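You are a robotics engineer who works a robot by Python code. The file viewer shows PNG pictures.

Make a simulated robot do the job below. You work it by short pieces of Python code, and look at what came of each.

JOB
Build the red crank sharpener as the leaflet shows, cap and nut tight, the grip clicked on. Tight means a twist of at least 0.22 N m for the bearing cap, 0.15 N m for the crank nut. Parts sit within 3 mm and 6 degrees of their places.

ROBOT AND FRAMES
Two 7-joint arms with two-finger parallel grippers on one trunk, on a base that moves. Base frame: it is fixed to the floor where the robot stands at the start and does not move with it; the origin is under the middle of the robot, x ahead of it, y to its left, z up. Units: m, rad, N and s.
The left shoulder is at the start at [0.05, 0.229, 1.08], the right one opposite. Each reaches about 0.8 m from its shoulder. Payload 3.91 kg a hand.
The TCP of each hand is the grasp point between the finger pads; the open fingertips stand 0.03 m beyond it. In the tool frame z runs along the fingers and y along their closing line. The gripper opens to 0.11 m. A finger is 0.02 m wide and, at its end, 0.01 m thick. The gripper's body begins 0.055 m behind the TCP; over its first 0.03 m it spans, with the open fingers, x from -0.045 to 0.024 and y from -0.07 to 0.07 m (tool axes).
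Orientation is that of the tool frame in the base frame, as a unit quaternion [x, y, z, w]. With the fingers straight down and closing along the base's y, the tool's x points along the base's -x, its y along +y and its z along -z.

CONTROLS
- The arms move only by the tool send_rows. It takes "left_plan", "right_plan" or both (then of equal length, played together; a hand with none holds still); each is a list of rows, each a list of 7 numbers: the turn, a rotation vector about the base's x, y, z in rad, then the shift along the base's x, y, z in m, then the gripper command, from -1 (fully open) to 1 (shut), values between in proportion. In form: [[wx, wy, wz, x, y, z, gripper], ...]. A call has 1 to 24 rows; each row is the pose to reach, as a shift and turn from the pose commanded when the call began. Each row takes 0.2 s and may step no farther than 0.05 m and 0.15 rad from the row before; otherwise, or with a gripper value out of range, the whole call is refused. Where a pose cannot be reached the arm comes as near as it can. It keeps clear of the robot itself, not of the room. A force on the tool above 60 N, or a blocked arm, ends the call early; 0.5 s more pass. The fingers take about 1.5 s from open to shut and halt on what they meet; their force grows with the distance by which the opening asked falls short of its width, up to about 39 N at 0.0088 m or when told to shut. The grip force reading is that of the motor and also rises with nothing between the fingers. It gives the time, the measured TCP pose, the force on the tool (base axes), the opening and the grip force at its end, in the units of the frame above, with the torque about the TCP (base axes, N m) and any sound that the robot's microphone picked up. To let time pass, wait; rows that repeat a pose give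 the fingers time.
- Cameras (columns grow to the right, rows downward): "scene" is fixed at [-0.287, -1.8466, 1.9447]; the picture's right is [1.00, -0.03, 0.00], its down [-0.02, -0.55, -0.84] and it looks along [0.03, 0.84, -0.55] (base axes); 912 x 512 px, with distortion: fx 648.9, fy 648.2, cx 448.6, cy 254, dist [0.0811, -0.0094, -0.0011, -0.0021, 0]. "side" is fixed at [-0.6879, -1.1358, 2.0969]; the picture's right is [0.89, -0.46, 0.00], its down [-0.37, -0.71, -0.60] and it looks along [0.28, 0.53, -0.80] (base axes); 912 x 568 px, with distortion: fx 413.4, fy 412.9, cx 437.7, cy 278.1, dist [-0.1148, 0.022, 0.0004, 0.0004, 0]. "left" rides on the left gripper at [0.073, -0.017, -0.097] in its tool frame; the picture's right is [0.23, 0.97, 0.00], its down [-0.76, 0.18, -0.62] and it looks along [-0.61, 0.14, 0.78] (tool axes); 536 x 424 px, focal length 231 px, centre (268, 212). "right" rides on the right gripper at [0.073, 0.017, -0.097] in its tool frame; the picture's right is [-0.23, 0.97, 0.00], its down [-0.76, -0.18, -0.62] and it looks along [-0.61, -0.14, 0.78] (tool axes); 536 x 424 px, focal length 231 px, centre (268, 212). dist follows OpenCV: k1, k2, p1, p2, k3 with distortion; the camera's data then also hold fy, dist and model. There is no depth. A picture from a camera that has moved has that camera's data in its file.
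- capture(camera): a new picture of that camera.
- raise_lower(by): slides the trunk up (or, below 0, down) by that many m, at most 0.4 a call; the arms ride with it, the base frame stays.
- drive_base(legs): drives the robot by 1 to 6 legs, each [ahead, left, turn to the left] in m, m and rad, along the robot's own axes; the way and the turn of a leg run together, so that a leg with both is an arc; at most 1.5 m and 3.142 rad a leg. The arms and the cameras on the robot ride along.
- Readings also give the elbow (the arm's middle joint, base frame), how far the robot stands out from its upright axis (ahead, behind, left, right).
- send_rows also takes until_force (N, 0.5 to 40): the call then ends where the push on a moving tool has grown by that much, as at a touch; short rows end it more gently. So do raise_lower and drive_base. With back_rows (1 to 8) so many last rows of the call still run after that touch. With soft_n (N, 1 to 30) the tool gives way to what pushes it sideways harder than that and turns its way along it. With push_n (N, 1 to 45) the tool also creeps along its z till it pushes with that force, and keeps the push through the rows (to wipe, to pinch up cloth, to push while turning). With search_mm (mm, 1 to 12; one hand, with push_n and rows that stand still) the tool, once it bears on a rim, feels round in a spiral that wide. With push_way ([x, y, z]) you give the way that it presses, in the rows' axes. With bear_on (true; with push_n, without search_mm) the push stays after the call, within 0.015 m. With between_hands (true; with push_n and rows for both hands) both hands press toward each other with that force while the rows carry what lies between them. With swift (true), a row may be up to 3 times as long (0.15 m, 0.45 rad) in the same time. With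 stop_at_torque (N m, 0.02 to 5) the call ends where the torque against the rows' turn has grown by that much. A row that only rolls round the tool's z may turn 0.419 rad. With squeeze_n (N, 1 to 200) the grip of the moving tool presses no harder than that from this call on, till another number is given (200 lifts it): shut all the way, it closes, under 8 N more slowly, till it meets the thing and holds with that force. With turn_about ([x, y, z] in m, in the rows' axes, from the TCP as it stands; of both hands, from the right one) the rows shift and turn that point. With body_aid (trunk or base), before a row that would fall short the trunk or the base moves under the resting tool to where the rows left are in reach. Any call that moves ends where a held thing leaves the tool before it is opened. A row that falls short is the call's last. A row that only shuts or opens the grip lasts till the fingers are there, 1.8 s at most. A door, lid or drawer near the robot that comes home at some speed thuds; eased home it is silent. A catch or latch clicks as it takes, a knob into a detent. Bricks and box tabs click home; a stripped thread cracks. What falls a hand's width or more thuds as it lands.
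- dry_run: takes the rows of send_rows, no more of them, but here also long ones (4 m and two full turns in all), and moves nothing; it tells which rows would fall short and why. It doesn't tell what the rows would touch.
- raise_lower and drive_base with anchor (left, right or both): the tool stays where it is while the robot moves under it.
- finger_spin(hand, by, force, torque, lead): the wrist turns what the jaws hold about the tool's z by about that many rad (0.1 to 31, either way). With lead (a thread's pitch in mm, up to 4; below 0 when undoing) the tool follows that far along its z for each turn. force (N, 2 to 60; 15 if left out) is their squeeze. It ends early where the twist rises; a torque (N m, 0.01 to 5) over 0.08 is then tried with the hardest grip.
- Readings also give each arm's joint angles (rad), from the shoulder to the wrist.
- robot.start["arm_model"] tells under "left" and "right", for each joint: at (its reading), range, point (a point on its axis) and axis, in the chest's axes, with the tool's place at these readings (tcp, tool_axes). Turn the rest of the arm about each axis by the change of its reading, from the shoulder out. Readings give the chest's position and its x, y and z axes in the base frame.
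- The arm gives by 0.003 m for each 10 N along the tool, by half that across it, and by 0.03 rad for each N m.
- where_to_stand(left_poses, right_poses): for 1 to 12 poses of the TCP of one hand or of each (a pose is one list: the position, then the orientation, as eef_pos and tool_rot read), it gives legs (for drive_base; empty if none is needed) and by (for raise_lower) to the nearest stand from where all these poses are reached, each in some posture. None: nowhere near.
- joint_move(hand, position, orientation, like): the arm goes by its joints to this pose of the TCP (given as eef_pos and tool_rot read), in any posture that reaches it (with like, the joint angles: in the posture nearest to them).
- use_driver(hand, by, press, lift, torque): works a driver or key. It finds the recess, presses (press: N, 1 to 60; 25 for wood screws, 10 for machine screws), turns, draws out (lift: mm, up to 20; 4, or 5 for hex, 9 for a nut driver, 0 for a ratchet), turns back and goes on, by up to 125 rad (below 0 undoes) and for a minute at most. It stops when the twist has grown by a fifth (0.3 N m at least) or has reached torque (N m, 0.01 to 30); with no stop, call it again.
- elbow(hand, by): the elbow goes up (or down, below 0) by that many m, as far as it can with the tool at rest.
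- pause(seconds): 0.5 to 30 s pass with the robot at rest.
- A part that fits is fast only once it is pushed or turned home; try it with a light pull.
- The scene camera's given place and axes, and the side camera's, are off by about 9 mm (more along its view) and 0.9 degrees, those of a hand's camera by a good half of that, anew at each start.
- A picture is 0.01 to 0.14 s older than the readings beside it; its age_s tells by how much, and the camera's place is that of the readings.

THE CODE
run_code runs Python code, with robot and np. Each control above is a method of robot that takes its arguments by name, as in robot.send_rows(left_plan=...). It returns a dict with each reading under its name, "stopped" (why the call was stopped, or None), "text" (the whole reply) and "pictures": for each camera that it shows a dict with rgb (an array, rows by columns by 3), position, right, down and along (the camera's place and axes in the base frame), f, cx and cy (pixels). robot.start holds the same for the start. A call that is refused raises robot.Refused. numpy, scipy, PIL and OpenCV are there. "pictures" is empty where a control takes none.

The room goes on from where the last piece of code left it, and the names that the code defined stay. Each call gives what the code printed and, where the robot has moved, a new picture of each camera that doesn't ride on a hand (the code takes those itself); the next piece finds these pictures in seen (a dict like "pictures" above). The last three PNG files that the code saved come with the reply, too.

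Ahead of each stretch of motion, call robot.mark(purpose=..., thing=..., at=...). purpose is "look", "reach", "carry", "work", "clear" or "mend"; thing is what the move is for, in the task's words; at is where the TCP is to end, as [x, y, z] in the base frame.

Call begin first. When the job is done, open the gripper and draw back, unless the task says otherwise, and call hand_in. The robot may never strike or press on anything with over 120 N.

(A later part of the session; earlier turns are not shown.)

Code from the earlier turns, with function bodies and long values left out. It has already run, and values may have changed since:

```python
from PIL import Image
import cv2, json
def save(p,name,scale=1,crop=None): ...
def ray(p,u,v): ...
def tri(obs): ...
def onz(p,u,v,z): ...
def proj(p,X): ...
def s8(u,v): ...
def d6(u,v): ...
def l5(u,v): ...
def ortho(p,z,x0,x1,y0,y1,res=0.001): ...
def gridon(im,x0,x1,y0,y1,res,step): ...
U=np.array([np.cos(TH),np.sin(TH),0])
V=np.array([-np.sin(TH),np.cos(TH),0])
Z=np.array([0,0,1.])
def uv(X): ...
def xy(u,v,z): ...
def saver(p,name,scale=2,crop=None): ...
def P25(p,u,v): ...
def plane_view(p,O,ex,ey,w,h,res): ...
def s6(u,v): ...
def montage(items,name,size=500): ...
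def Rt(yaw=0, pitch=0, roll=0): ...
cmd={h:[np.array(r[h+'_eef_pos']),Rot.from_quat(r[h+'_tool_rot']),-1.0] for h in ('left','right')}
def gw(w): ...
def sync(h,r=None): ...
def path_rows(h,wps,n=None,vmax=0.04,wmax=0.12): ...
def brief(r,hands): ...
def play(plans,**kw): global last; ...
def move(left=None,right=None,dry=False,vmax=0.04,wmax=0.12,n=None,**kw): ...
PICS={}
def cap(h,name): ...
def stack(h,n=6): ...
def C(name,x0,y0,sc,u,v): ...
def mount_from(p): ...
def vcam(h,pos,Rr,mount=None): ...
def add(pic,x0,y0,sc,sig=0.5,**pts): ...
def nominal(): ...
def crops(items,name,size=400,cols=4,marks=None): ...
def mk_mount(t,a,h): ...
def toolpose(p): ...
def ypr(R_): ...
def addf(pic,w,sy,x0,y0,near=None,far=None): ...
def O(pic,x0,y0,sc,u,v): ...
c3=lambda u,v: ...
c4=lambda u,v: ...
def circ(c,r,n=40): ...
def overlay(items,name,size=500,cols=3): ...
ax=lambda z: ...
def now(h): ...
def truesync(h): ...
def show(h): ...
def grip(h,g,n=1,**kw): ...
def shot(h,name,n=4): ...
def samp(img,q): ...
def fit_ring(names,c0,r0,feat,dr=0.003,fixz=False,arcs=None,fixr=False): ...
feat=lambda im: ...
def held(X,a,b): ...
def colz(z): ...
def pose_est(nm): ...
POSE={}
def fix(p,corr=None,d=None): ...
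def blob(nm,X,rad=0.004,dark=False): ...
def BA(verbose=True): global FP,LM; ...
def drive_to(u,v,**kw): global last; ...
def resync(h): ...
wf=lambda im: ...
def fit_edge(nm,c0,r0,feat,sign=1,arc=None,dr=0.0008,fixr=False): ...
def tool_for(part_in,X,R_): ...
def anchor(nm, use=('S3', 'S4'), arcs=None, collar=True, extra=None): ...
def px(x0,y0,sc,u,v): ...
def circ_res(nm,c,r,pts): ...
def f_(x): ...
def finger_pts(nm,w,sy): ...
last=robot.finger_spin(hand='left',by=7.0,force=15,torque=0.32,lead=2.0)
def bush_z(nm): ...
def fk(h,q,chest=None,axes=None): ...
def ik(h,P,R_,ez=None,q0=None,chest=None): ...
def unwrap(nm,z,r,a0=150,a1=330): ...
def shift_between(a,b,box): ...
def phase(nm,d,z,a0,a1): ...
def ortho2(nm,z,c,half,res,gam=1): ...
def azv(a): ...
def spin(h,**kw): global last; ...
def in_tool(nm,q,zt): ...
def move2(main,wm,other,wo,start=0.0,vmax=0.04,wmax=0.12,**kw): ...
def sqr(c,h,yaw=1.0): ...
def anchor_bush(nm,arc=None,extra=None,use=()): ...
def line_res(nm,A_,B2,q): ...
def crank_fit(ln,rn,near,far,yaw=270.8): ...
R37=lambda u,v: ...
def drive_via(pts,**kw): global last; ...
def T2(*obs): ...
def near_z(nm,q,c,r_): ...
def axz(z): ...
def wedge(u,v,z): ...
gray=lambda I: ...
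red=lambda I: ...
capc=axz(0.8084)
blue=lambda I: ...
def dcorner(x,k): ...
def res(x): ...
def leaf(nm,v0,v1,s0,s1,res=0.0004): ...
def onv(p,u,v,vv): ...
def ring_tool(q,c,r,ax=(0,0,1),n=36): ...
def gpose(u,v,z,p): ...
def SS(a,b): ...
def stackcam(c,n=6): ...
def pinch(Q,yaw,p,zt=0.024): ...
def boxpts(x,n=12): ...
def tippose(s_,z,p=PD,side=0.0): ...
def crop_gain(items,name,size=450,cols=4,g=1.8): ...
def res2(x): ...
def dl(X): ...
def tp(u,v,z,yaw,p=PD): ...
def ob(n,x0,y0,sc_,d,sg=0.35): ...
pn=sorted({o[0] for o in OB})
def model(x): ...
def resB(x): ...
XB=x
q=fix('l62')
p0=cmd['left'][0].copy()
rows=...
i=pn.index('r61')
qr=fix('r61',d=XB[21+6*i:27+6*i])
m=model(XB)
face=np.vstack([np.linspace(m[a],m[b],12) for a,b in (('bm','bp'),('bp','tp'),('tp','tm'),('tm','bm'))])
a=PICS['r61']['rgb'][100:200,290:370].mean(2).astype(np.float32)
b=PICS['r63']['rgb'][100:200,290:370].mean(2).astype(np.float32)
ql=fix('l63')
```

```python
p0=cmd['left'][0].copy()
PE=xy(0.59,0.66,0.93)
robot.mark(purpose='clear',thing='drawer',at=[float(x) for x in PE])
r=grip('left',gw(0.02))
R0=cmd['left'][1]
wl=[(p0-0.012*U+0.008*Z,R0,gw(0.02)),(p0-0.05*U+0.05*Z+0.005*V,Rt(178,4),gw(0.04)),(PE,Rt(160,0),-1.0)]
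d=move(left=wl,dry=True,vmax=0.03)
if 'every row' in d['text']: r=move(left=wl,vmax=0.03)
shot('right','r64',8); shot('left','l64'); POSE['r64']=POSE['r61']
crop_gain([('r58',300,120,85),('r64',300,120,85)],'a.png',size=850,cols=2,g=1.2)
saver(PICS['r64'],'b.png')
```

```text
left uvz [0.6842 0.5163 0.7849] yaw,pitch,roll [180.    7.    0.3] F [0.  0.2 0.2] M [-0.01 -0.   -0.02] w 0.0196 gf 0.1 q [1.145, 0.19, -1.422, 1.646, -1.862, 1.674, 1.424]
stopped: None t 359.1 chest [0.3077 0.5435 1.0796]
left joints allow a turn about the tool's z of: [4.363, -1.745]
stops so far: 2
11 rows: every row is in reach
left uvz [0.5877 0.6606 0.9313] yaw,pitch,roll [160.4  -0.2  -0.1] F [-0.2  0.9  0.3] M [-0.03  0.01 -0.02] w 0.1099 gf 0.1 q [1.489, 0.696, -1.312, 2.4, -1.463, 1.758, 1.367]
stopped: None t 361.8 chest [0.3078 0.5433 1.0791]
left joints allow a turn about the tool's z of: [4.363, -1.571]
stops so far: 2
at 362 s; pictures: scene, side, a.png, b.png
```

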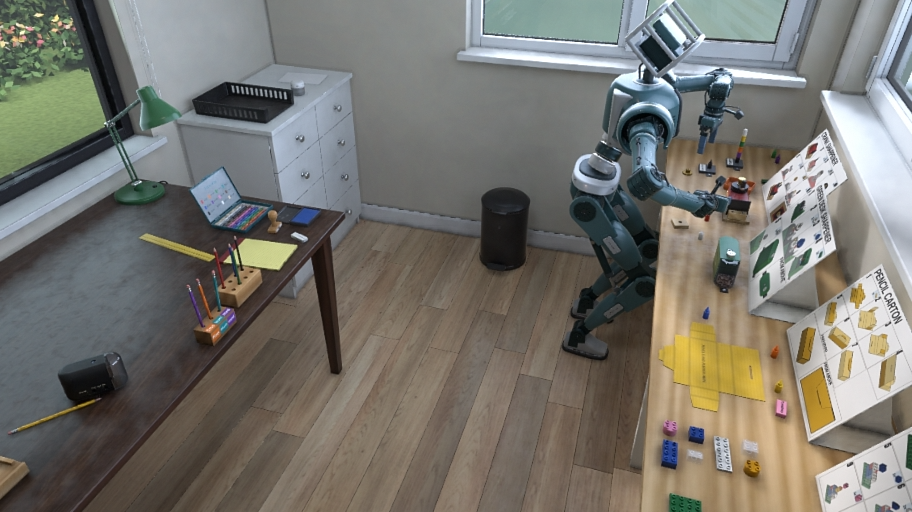

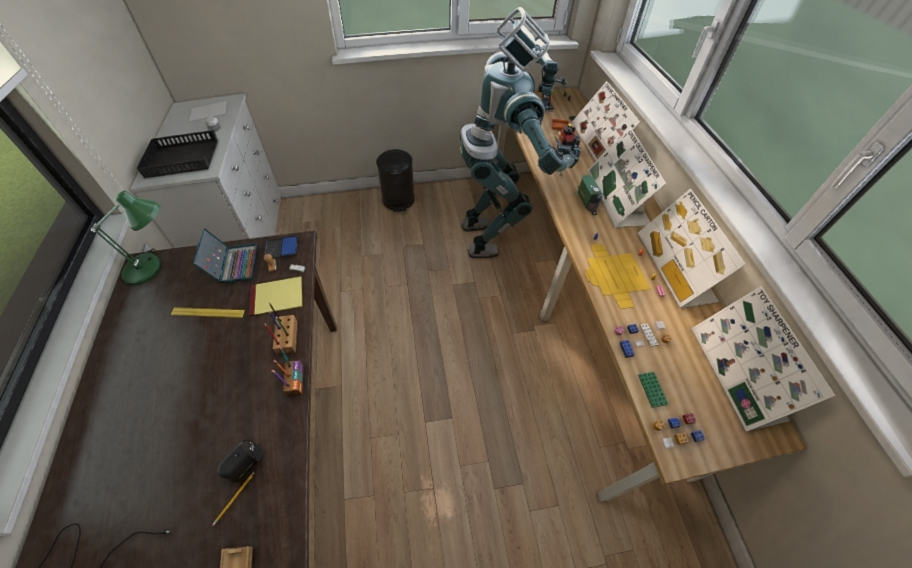

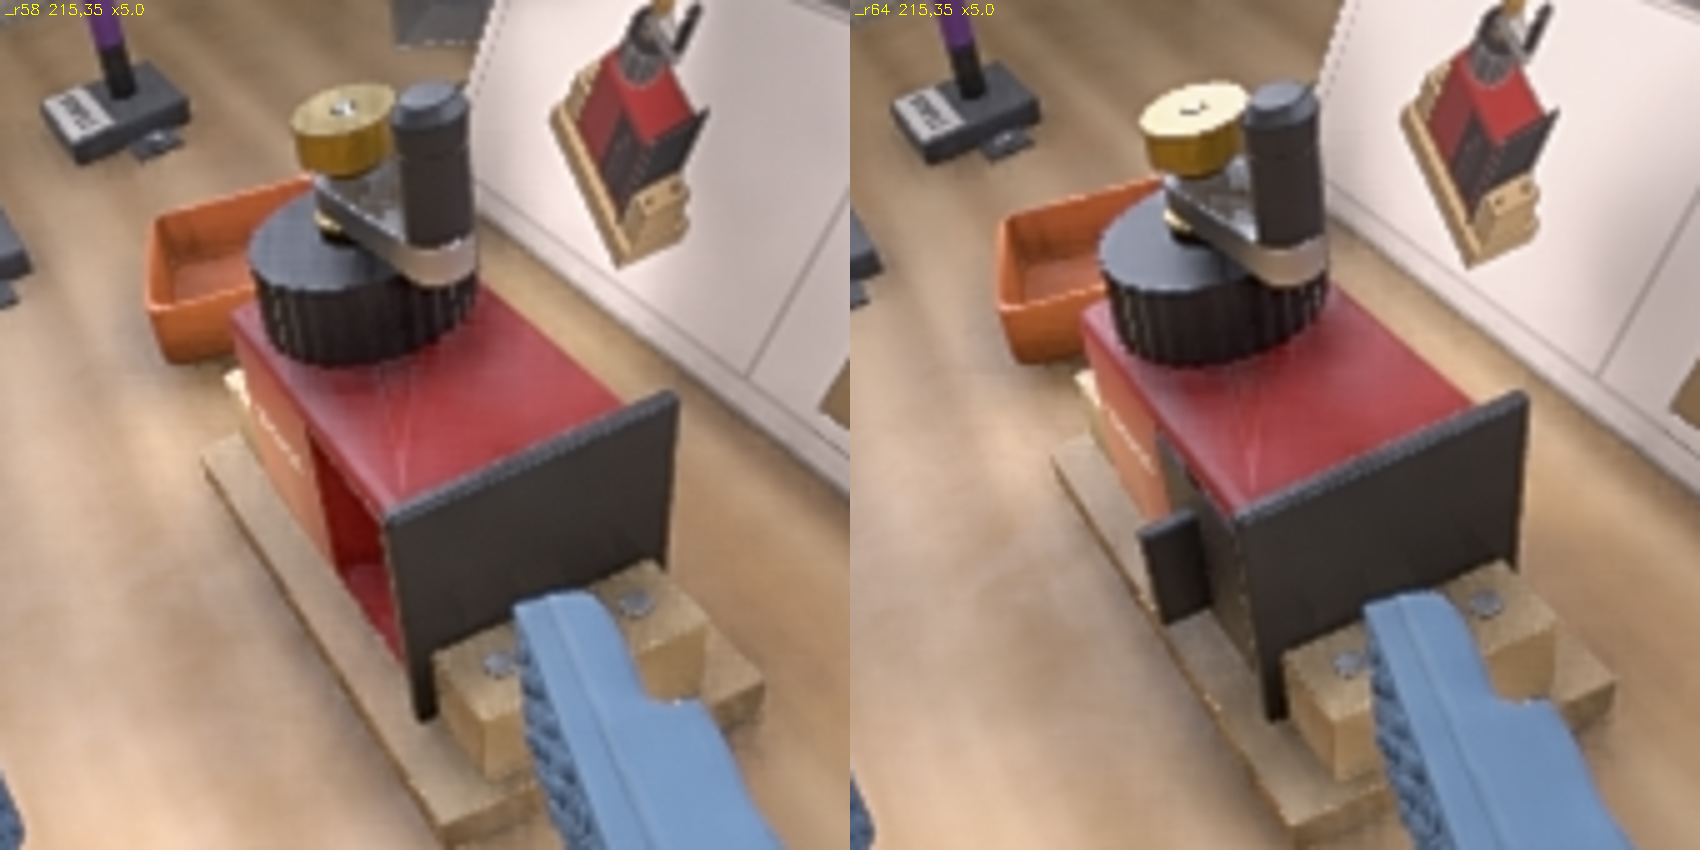

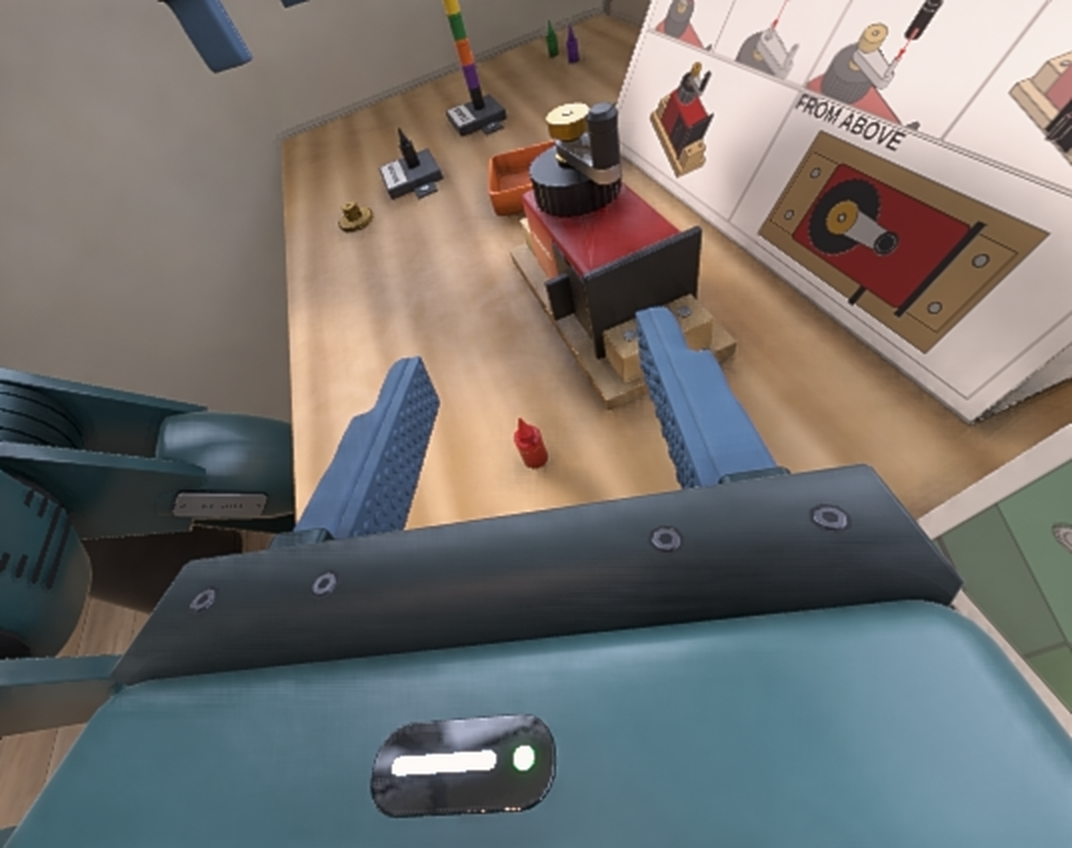

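```python
i=pn.index('r57'); q57=fix('r57',d=XB[21+6*i:27+6*i]); q64=fix('r64')
g=px(215,35,5,430,99); n_=px(215,35,5,344,107)
def onv2(p,q,vv): o,d=ray(p,*q); return uv(o+d*((vv-uv(o)[1])/(d@V)))
G_=onv2(q64,g,0.5245); N_=onv2(q64,n_,0.5694); print('grip top',G_,'nut top',N_,'heading',np.degrees(np.arctan2(G_[1]-N_[1],G_[0]-N_[0]))%360)
print('fin tip top',onv2(q64,px(215,35,5,1143-850,537),0.5135))
a=robot.start['pictures']['scene']['rgb']; b=stackcam('scene',3)['rgb'].astype(np.uint8)
cr=(630,110,912,512)
Image.fromarray(np.hstack([np.array(Image.fromarray(x).crop(cr).resize((846,1206),Image.LANCZOS)) for x in (a,b)])).save('a.png')
saver(PICS['l64'],'b.png')
print(last['left_gripper_width'],last['right_gripper_width'])
```

```text
grip top [0.7293 0.5245 0.85  ] nut top [0.7273 0.5694 0.8369] heading 272.61771616495014
fin tip top [0.678  0.5135 0.7726]
0.1099 0.0689
at 362 s; pictures: a.png, b.png
```

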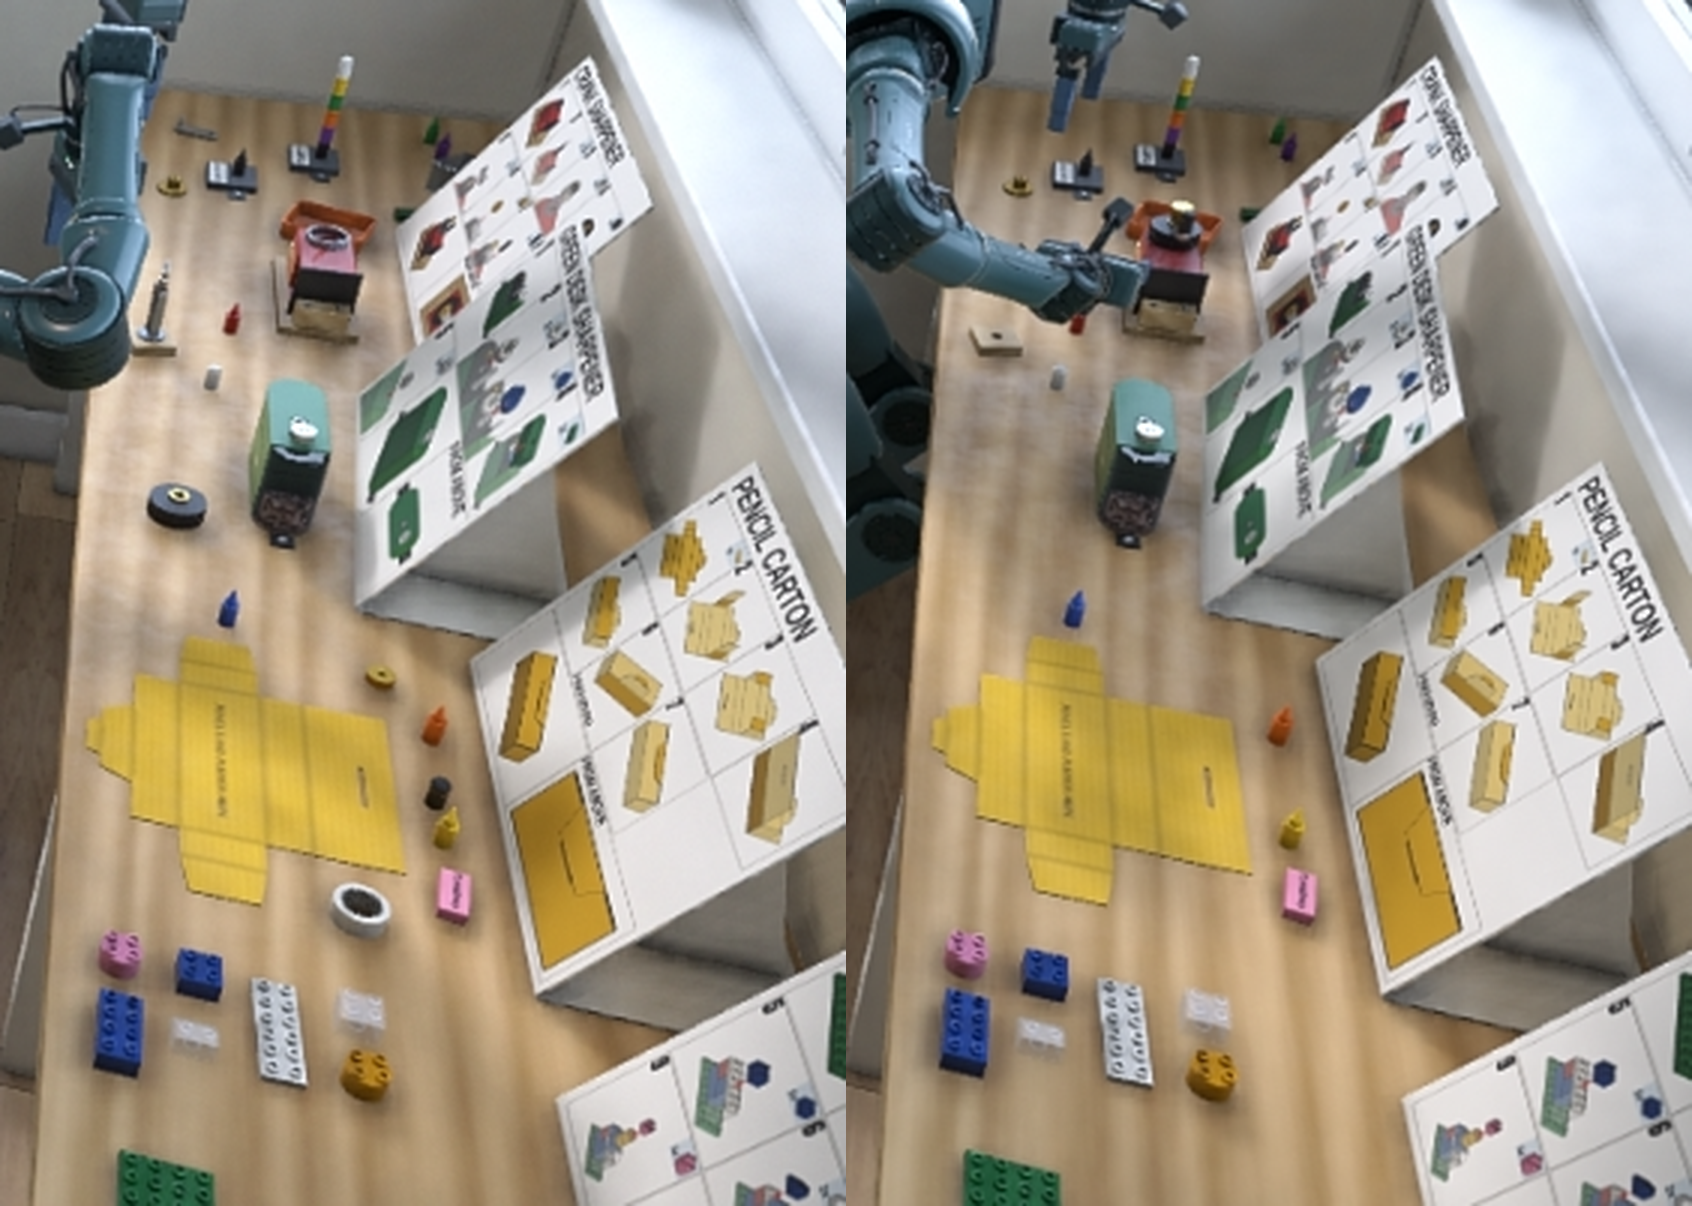

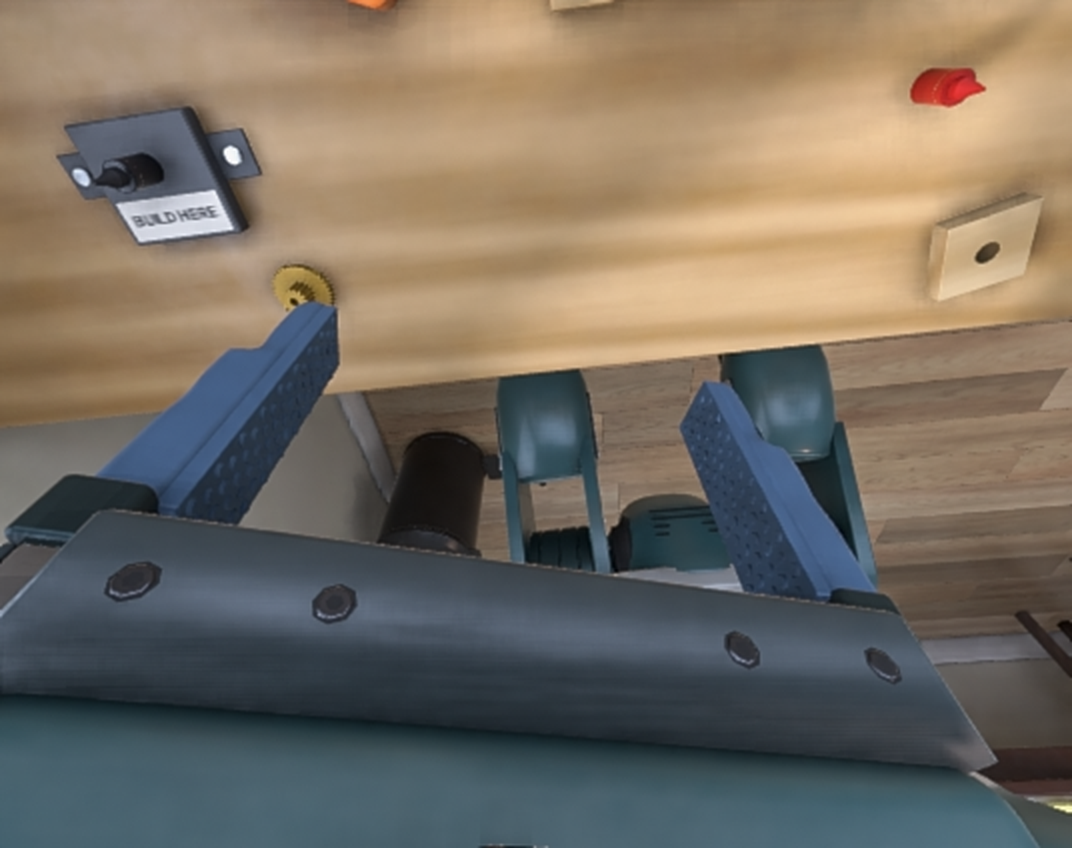

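```python
POSE['r57']=(q57['P'],q57['R'])
def rings_(u,v): return [circ(xy(u,v,0.8503),0.0061,30),circ(xy(u,v,0.8475),0.0085,30),circ(xy(u,v,0.8232),0.008,30),circ(xy(0.7269,0.5694,0.8355),0.0125),circ(capc,0.0287,70)]
for n in ('r57','r64','l63'): PICS['_'+n]=dict(PICS[n],rgb=255*(PICS[n]['rgb']/255.)**(1/1.3))
P63=fix('l63'); i=pn.index('l61'); POSE['l63']=(P63['P']+XB[21+6*i:24+6*i],P63['R'])
overlay([('r57',xy(0.727,0.545,0.83),30,rings_(0.7275,0.5243)),('r64',xy(0.727,0.545,0.83),36,rings_(0.7275,0.5243)),('l63',np.array([220,200]),140,rings_(0.7275,0.5243))],'a.png',size=620,cols=3)
```

```text
at 362 s; pictures: a.png
```

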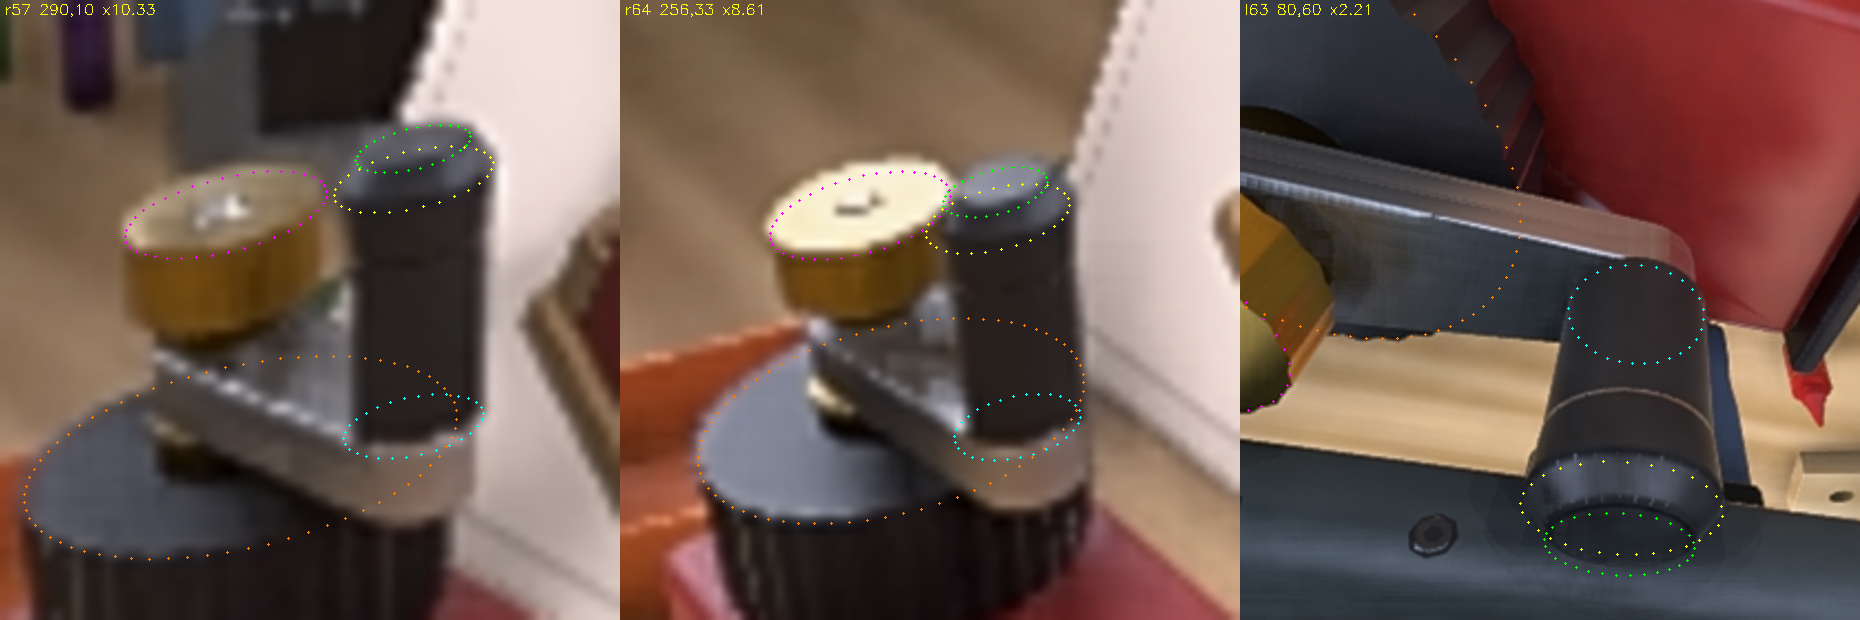

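Request:
hand_in()

```text
Handed in.
```

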